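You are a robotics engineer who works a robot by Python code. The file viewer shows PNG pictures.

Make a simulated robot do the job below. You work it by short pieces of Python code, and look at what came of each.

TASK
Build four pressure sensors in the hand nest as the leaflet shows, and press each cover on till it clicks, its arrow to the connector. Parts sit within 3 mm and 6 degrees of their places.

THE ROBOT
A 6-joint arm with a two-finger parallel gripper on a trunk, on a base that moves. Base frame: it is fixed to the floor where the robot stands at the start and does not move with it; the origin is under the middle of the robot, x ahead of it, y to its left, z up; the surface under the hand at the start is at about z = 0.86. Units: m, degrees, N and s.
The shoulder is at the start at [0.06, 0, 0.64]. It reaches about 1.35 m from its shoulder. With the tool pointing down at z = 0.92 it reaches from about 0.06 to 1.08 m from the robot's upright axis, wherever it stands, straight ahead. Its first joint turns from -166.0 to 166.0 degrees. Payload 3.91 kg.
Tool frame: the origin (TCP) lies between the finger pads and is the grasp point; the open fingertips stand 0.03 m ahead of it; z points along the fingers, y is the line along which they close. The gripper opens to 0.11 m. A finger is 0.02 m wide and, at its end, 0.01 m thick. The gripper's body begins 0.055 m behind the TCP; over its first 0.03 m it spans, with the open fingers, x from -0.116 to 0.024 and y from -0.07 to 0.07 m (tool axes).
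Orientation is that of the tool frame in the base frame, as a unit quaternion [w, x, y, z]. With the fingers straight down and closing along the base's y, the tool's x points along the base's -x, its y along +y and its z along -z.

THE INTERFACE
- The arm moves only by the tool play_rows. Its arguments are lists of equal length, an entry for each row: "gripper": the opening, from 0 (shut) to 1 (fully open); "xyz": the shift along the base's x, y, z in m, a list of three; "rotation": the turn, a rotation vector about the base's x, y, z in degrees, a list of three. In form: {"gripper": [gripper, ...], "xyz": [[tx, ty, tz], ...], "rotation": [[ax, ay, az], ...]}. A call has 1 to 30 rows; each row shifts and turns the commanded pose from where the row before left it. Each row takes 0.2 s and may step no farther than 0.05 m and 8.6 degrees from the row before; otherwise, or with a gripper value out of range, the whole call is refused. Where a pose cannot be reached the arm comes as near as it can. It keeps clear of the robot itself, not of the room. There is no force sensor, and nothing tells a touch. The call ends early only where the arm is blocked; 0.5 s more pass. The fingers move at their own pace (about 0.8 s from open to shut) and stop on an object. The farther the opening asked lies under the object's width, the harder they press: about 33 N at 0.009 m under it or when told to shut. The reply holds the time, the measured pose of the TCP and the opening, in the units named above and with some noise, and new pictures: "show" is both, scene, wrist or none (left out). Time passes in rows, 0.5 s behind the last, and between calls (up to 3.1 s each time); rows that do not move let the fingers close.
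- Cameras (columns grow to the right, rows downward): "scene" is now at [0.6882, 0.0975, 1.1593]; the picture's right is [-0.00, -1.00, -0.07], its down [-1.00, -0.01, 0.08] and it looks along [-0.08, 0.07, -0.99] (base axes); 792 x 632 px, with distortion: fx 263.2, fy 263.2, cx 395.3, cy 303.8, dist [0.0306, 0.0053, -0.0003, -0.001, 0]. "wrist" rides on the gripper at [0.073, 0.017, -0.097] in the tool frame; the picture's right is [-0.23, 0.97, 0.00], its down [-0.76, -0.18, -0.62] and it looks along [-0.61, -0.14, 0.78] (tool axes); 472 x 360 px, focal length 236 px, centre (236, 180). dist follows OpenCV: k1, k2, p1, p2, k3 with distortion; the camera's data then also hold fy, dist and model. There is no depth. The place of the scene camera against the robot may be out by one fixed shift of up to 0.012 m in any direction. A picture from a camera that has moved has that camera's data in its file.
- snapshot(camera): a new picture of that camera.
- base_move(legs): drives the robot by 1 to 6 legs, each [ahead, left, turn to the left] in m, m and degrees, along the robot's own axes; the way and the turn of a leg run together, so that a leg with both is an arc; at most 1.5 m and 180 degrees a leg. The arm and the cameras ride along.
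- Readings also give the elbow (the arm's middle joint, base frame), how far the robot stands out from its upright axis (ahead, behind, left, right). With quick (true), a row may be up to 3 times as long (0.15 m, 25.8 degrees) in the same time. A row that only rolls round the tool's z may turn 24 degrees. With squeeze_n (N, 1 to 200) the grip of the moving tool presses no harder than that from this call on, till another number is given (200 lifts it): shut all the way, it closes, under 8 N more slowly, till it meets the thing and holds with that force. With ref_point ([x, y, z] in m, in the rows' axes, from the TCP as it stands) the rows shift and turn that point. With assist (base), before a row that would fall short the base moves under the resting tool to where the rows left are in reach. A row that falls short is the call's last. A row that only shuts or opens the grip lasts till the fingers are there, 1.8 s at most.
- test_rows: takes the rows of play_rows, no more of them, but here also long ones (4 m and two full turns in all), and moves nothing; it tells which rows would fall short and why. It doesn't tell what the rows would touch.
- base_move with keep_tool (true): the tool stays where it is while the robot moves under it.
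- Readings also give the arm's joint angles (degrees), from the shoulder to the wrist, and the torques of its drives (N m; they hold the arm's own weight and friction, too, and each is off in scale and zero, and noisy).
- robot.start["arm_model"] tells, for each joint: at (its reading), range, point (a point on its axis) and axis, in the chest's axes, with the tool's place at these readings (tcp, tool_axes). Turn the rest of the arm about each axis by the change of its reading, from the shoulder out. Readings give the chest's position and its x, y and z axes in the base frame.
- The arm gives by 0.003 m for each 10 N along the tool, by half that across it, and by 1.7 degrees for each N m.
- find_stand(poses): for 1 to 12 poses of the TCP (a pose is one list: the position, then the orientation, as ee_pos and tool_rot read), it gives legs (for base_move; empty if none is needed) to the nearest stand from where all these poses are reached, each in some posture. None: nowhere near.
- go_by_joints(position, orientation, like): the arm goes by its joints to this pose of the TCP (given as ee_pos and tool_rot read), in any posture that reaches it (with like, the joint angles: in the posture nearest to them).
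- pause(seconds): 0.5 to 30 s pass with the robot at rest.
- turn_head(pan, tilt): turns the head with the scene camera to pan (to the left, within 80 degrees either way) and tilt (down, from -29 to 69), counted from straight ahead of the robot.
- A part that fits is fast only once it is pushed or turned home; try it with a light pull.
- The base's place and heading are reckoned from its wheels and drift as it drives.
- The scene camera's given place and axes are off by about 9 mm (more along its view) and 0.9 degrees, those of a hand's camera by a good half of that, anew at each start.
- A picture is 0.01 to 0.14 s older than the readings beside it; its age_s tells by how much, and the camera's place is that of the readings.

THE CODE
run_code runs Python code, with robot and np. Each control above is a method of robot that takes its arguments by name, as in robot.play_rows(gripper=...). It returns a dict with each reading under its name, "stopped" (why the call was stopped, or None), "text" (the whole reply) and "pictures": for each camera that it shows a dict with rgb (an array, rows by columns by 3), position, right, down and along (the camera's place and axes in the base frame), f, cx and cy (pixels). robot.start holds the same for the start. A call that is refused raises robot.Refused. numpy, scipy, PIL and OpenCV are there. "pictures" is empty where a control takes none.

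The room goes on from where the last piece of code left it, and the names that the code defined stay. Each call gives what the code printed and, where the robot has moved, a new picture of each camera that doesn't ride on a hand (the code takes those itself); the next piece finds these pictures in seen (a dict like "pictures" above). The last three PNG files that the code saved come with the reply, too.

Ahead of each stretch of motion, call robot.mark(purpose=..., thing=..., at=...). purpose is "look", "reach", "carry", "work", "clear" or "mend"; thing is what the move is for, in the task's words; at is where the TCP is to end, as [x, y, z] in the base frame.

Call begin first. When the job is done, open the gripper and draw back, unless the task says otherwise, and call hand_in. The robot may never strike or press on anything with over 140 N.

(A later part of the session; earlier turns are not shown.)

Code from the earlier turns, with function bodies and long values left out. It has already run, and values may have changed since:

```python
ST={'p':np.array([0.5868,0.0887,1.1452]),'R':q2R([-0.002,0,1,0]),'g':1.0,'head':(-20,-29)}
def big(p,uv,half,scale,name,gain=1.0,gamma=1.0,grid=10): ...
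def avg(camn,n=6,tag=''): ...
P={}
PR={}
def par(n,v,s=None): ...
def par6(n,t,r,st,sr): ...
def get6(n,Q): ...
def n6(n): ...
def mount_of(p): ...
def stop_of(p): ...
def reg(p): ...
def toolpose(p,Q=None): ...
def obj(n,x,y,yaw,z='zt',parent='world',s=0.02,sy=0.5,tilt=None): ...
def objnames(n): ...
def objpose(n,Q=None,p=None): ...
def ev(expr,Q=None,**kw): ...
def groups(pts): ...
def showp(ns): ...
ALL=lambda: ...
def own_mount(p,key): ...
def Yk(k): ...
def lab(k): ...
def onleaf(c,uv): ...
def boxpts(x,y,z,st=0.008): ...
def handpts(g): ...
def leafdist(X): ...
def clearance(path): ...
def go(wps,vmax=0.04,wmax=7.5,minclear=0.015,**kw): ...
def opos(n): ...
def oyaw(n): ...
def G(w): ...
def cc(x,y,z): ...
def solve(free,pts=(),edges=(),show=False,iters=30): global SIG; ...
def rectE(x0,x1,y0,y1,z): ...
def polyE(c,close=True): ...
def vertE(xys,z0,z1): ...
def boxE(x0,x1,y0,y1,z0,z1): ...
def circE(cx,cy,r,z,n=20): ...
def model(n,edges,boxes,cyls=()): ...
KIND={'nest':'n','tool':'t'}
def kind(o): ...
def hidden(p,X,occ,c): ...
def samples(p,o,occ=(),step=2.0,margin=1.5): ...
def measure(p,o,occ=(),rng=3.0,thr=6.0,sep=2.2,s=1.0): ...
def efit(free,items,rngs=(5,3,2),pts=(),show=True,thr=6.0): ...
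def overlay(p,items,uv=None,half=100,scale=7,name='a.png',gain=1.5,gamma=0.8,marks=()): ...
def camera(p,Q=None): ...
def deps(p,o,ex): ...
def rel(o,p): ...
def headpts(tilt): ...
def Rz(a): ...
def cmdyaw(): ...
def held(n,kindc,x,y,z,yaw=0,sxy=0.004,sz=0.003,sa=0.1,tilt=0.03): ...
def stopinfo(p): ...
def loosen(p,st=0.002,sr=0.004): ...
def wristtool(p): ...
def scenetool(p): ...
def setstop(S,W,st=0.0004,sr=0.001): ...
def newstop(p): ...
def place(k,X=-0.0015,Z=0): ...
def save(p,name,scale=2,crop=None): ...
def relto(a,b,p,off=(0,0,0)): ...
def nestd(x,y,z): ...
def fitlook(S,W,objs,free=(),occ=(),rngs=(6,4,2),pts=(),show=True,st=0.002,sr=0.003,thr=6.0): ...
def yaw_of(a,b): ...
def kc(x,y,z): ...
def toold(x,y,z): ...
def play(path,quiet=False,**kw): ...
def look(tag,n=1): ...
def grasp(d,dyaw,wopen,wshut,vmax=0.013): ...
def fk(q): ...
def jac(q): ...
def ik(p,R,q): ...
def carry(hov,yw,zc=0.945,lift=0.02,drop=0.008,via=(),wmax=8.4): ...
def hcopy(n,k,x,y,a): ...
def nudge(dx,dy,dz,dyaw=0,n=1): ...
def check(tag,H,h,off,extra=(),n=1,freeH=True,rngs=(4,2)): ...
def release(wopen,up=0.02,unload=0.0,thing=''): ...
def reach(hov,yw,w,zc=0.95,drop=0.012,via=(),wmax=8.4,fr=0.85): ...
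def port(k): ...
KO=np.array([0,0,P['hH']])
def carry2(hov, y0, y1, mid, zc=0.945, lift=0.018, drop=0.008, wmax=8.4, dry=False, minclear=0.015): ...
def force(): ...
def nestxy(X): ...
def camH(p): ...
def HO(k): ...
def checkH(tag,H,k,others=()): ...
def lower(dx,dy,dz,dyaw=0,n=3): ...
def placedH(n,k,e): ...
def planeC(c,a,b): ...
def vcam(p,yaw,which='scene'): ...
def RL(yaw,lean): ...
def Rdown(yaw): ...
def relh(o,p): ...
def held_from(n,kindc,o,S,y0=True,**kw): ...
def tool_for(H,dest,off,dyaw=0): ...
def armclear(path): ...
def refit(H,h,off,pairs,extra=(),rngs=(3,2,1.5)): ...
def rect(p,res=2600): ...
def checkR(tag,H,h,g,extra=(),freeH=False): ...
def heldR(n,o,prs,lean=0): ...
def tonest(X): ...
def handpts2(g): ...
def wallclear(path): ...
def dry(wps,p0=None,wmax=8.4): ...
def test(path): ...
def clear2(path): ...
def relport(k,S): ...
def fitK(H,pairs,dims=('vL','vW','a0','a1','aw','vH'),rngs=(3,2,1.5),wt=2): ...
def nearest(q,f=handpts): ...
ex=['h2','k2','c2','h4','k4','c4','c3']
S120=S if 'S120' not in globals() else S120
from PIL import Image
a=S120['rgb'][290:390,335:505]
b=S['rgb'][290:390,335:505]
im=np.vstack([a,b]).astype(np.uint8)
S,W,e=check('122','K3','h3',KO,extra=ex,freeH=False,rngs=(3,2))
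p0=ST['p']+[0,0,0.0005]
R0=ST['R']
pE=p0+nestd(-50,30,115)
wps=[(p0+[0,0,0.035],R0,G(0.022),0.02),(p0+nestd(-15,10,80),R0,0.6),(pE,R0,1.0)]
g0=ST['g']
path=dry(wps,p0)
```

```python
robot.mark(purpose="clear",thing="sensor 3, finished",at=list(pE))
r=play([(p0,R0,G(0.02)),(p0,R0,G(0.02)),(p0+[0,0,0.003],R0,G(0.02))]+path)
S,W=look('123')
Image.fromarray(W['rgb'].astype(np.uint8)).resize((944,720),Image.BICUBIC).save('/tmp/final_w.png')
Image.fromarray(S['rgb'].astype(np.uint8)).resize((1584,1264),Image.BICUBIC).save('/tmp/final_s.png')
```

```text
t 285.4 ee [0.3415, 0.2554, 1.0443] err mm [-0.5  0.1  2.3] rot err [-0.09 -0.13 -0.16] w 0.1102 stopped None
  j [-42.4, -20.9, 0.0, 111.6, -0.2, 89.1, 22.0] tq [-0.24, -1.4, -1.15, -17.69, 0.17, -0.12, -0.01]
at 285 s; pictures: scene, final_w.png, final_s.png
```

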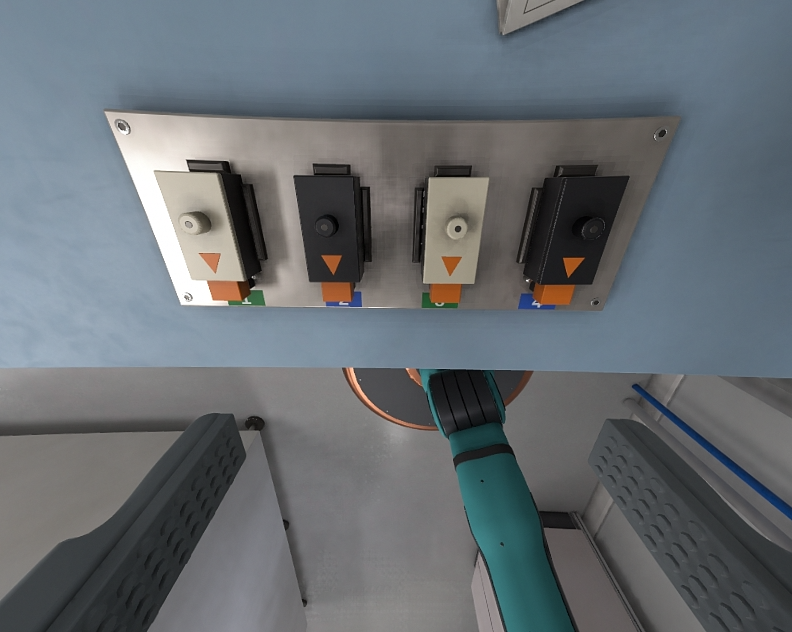

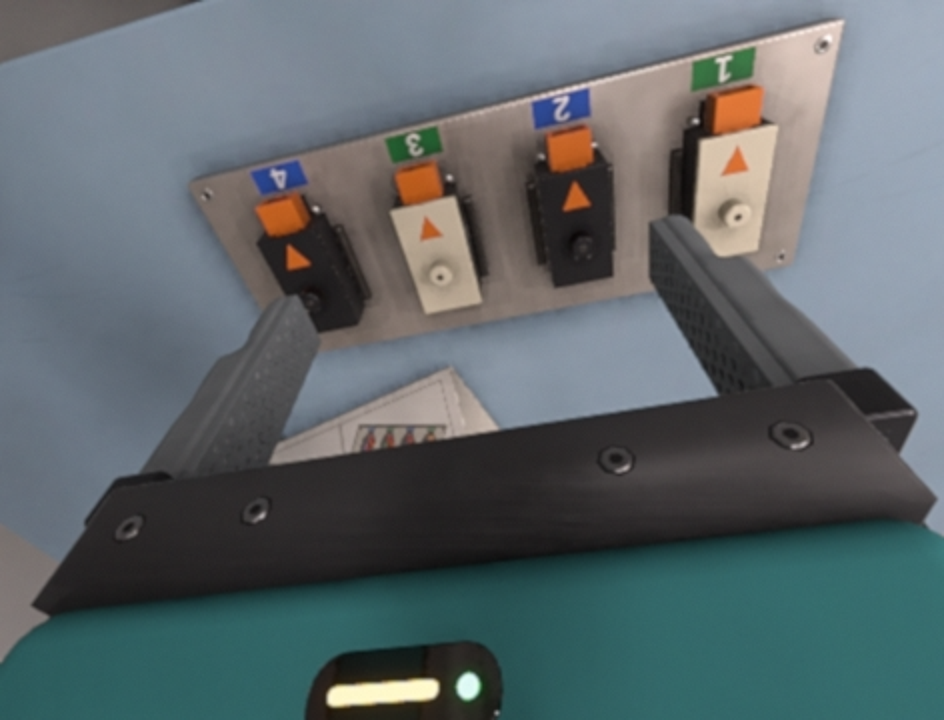

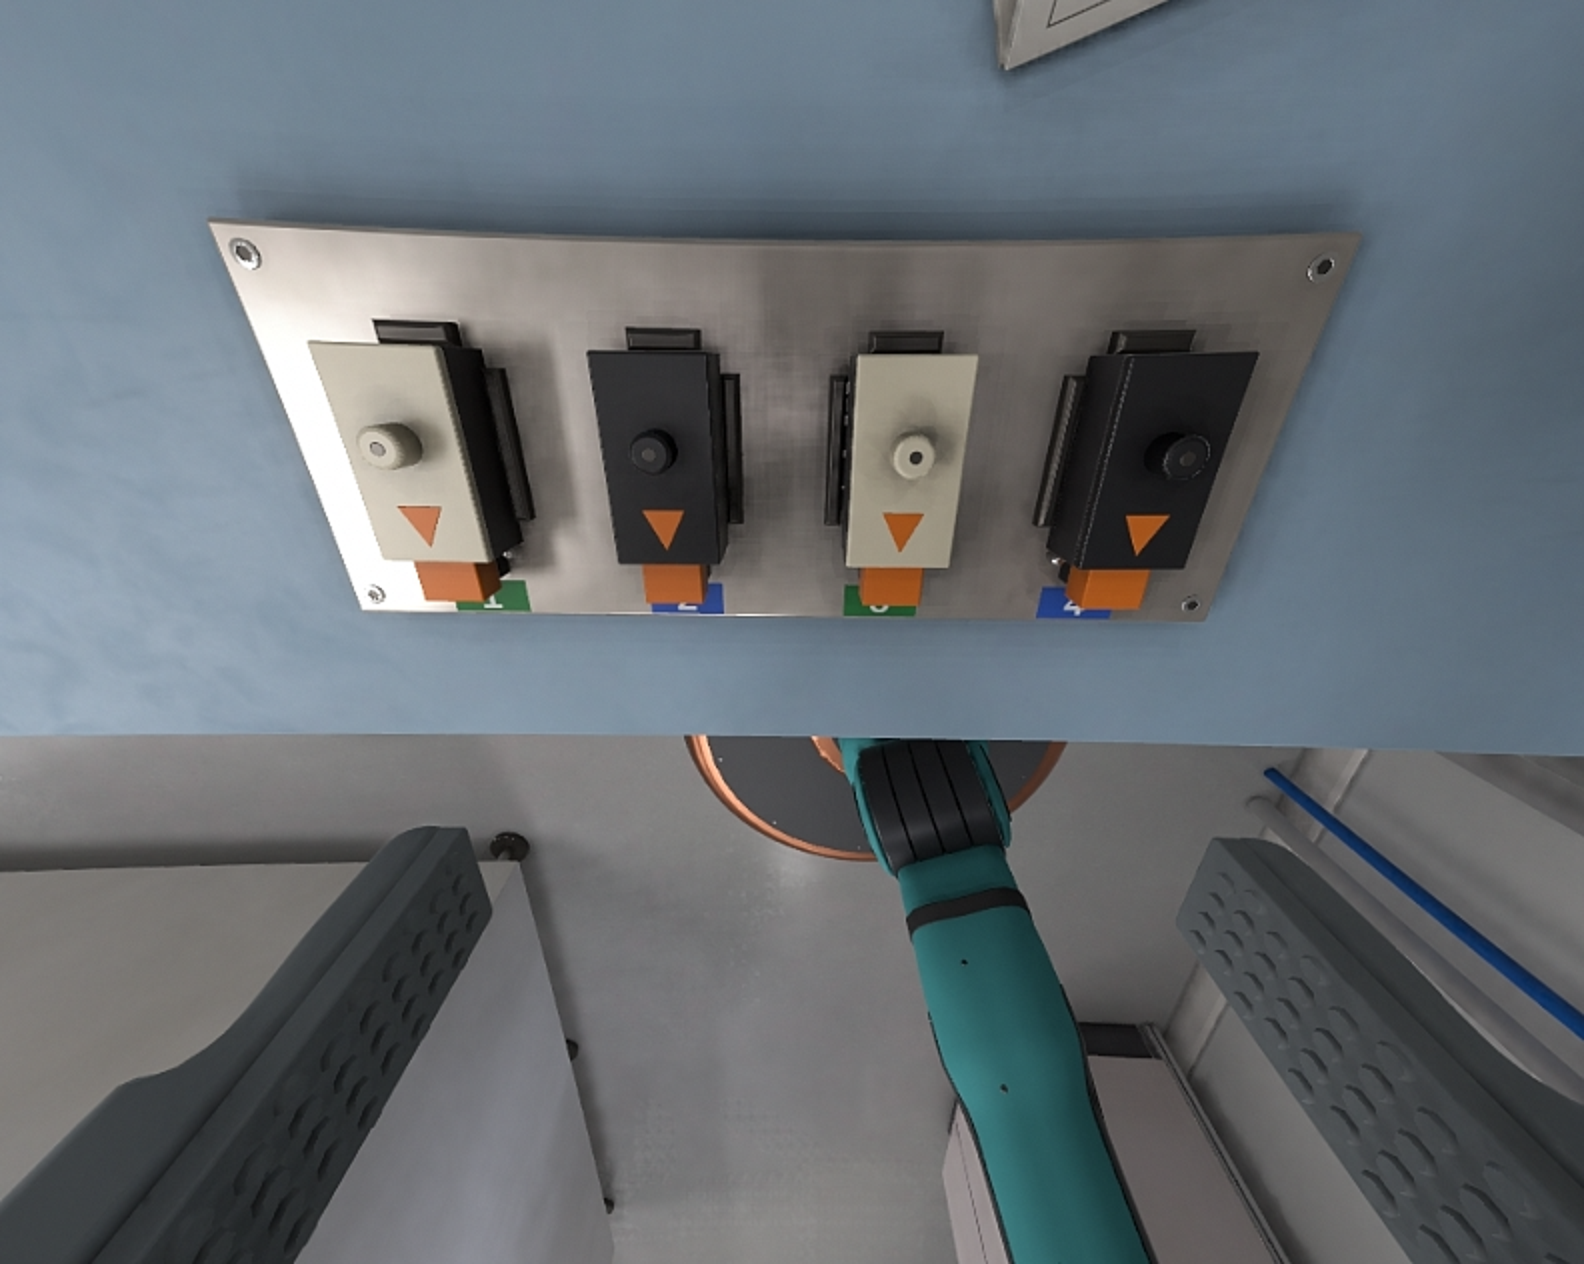

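```python
print(KO)
for nm in ['k1','k2','k3','k4','K1','K2','K3','K4','h1','h2','h3','h4','c1','c2','c3','c4']:
    try:
        print(nm, objnames(nm)); showp(objnames(nm))
    except Exception as ex_: print(nm,'-',repr(ex_))
```

```text
[0.         0.         0.02104612]
k1 ['k1.x', 'k1.y', 'k1.a', 'k1.z']
k1.x=0.00; k1.y=0.00; k1.a=0.00; k1.z=21.65
k2 ['k2.x', 'k2.y', 'k2.a', 'k2.z']
k2.x=0.00; k2.y=0.00; k2.a=0.00; k2.z=21.75
k3 []

k4 ['k4.x', 'k4.y', 'k4.a', 'k4.z']
k4.x=0.00; k4.y=0.00; k4.a=0.00; k4.z=21.75
K1 ['K1.x', 'K1.y', 'K1.a', 'K1.z', 'K1.rx', 'K1.ry']
K1.x=-0.55; K1.y=-5.63; K1.a=89.91; K1.z=-33.62; K1.rx=-0.16; K1.ry=0.15
K2 ['K2.x', 'K2.y', 'K2.a', 'K2.z', 'K2.rx', 'K2.ry']
K2.x=5.45; K2.y=-1.39; K2.a=165.58; K2.z=-33.54; K2.rx=-0.47; K2.ry=-0.16
K3 ['K3.x', 'K3.y', 'K3.a', 'K3.z', 'K3.rx', 'K3.ry']
K3.x=-6.25; K3.y=0.06; K3.a=-0.11; K3.z=-33.46; K3.rx=0.28; K3.ry=0.43
K4 ['K4.x', 'K4.y', 'K4.a', 'K4.z', 'K4.rx', 'K4.ry']
K4.x=-4.20; K4.y=0.14; K4.a=-0.76; K4.z=-37.16; K4.rx=0.64; K4.ry=-10.50
h1 ['h1.x', 'h1.y', 'h1.a']
h1.x=-2.18; h1.y=120.17; h1.a=-0.63
h2 ['h2.x', 'h2.y', 'h2.a']
h2.x=-1.61; h2.y=39.95; h2.a=-0.24
h3 ['h3.x', 'h3.y', 'h3.a']
h3.x=-1.79±0.06; h3.y=-40.05±0.09; h3.a=0.03±0.14
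h4 ['h4.x', 'h4.y', 'h4.a']
h4.x=-1.31; h4.y=-120.25; h4.a=0.46
c1 ['c1.x', 'c1.y', 'c1.a', 'c1.z']
c1.x=-31.87; c1.y=0.19; c1.a=-0.07; c1.z=7.62
c2 ['c2.x', 'c2.y', 'c2.a', 'c2.z']
c2.x=-31.75; c2.y=0.00; c2.a=0.00; c2.z=7.73
c3 ['c3.x', 'c3.y', 'c3.a', 'c3.z']
c3.x=-31.65; c3.y=0.10; c3.a=0.00; c3.z=7.73
c4 ['c4.x', 'c4.y', 'c4.a', 'c4.z']
c4.x=-31.95; c4.y=0.20; c4.a=0.00; c4.z=7.73
at 285 s; pictures: none, as the robot has not moved
```

```python
import copy
names=[n for n,v in globals().items() if isinstance(v,dict) and 'k1' in v]
obj('k3',0,0,0,z=(0.02175,0.002),parent='h3',s=0.002,sy=0.05); KIND['k3']=KIND['k1']
for k in ('k1','k2','k4'):
    for a,s_ in (('.x',0.002),('.y',0.002),('.a',0.05),('.z',0.002)): PR[k+a]=(P[k+a],s_)
ks=['k1','k2','k3','k4']; hs=['h1','h2','h3','h4']; cs=['c1','c2','c3','c4']
fitlook(S,W,['nest']+ks,ks,['nest']+ks+hs+cs,rngs=(5,3,2),show=False)
for k in ks: showp(objnames(k))
```

```text
true-read mm [ 0.69 -0.25 -0.6 ] true-cmd mm [ 0.16 -0.1   1.69] rot-cmd [ 0.06 -0.23 -0.17]
k1.x=0.50±0.12; k1.y=-0.54±0.24; k1.a=0.35±0.17; k1.z=22.12±0.38
k2.x=0.18±0.11; k2.y=-0.29±0.16; k2.a=0.78±0.21; k2.z=22.64±0.37
k3.x=0.21±0.11; k3.y=0.16±0.14; k3.a=0.42±0.20; k3.z=22.47±0.36
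k4.x=-0.26±0.13; k4.y=-0.23±0.24; k4.a=0.08±0.18; k4.z=21.76±0.41
at 285 s; pictures: none, as the robot has not moved
```

Request:
hand_in()

```text
Handed in.
```

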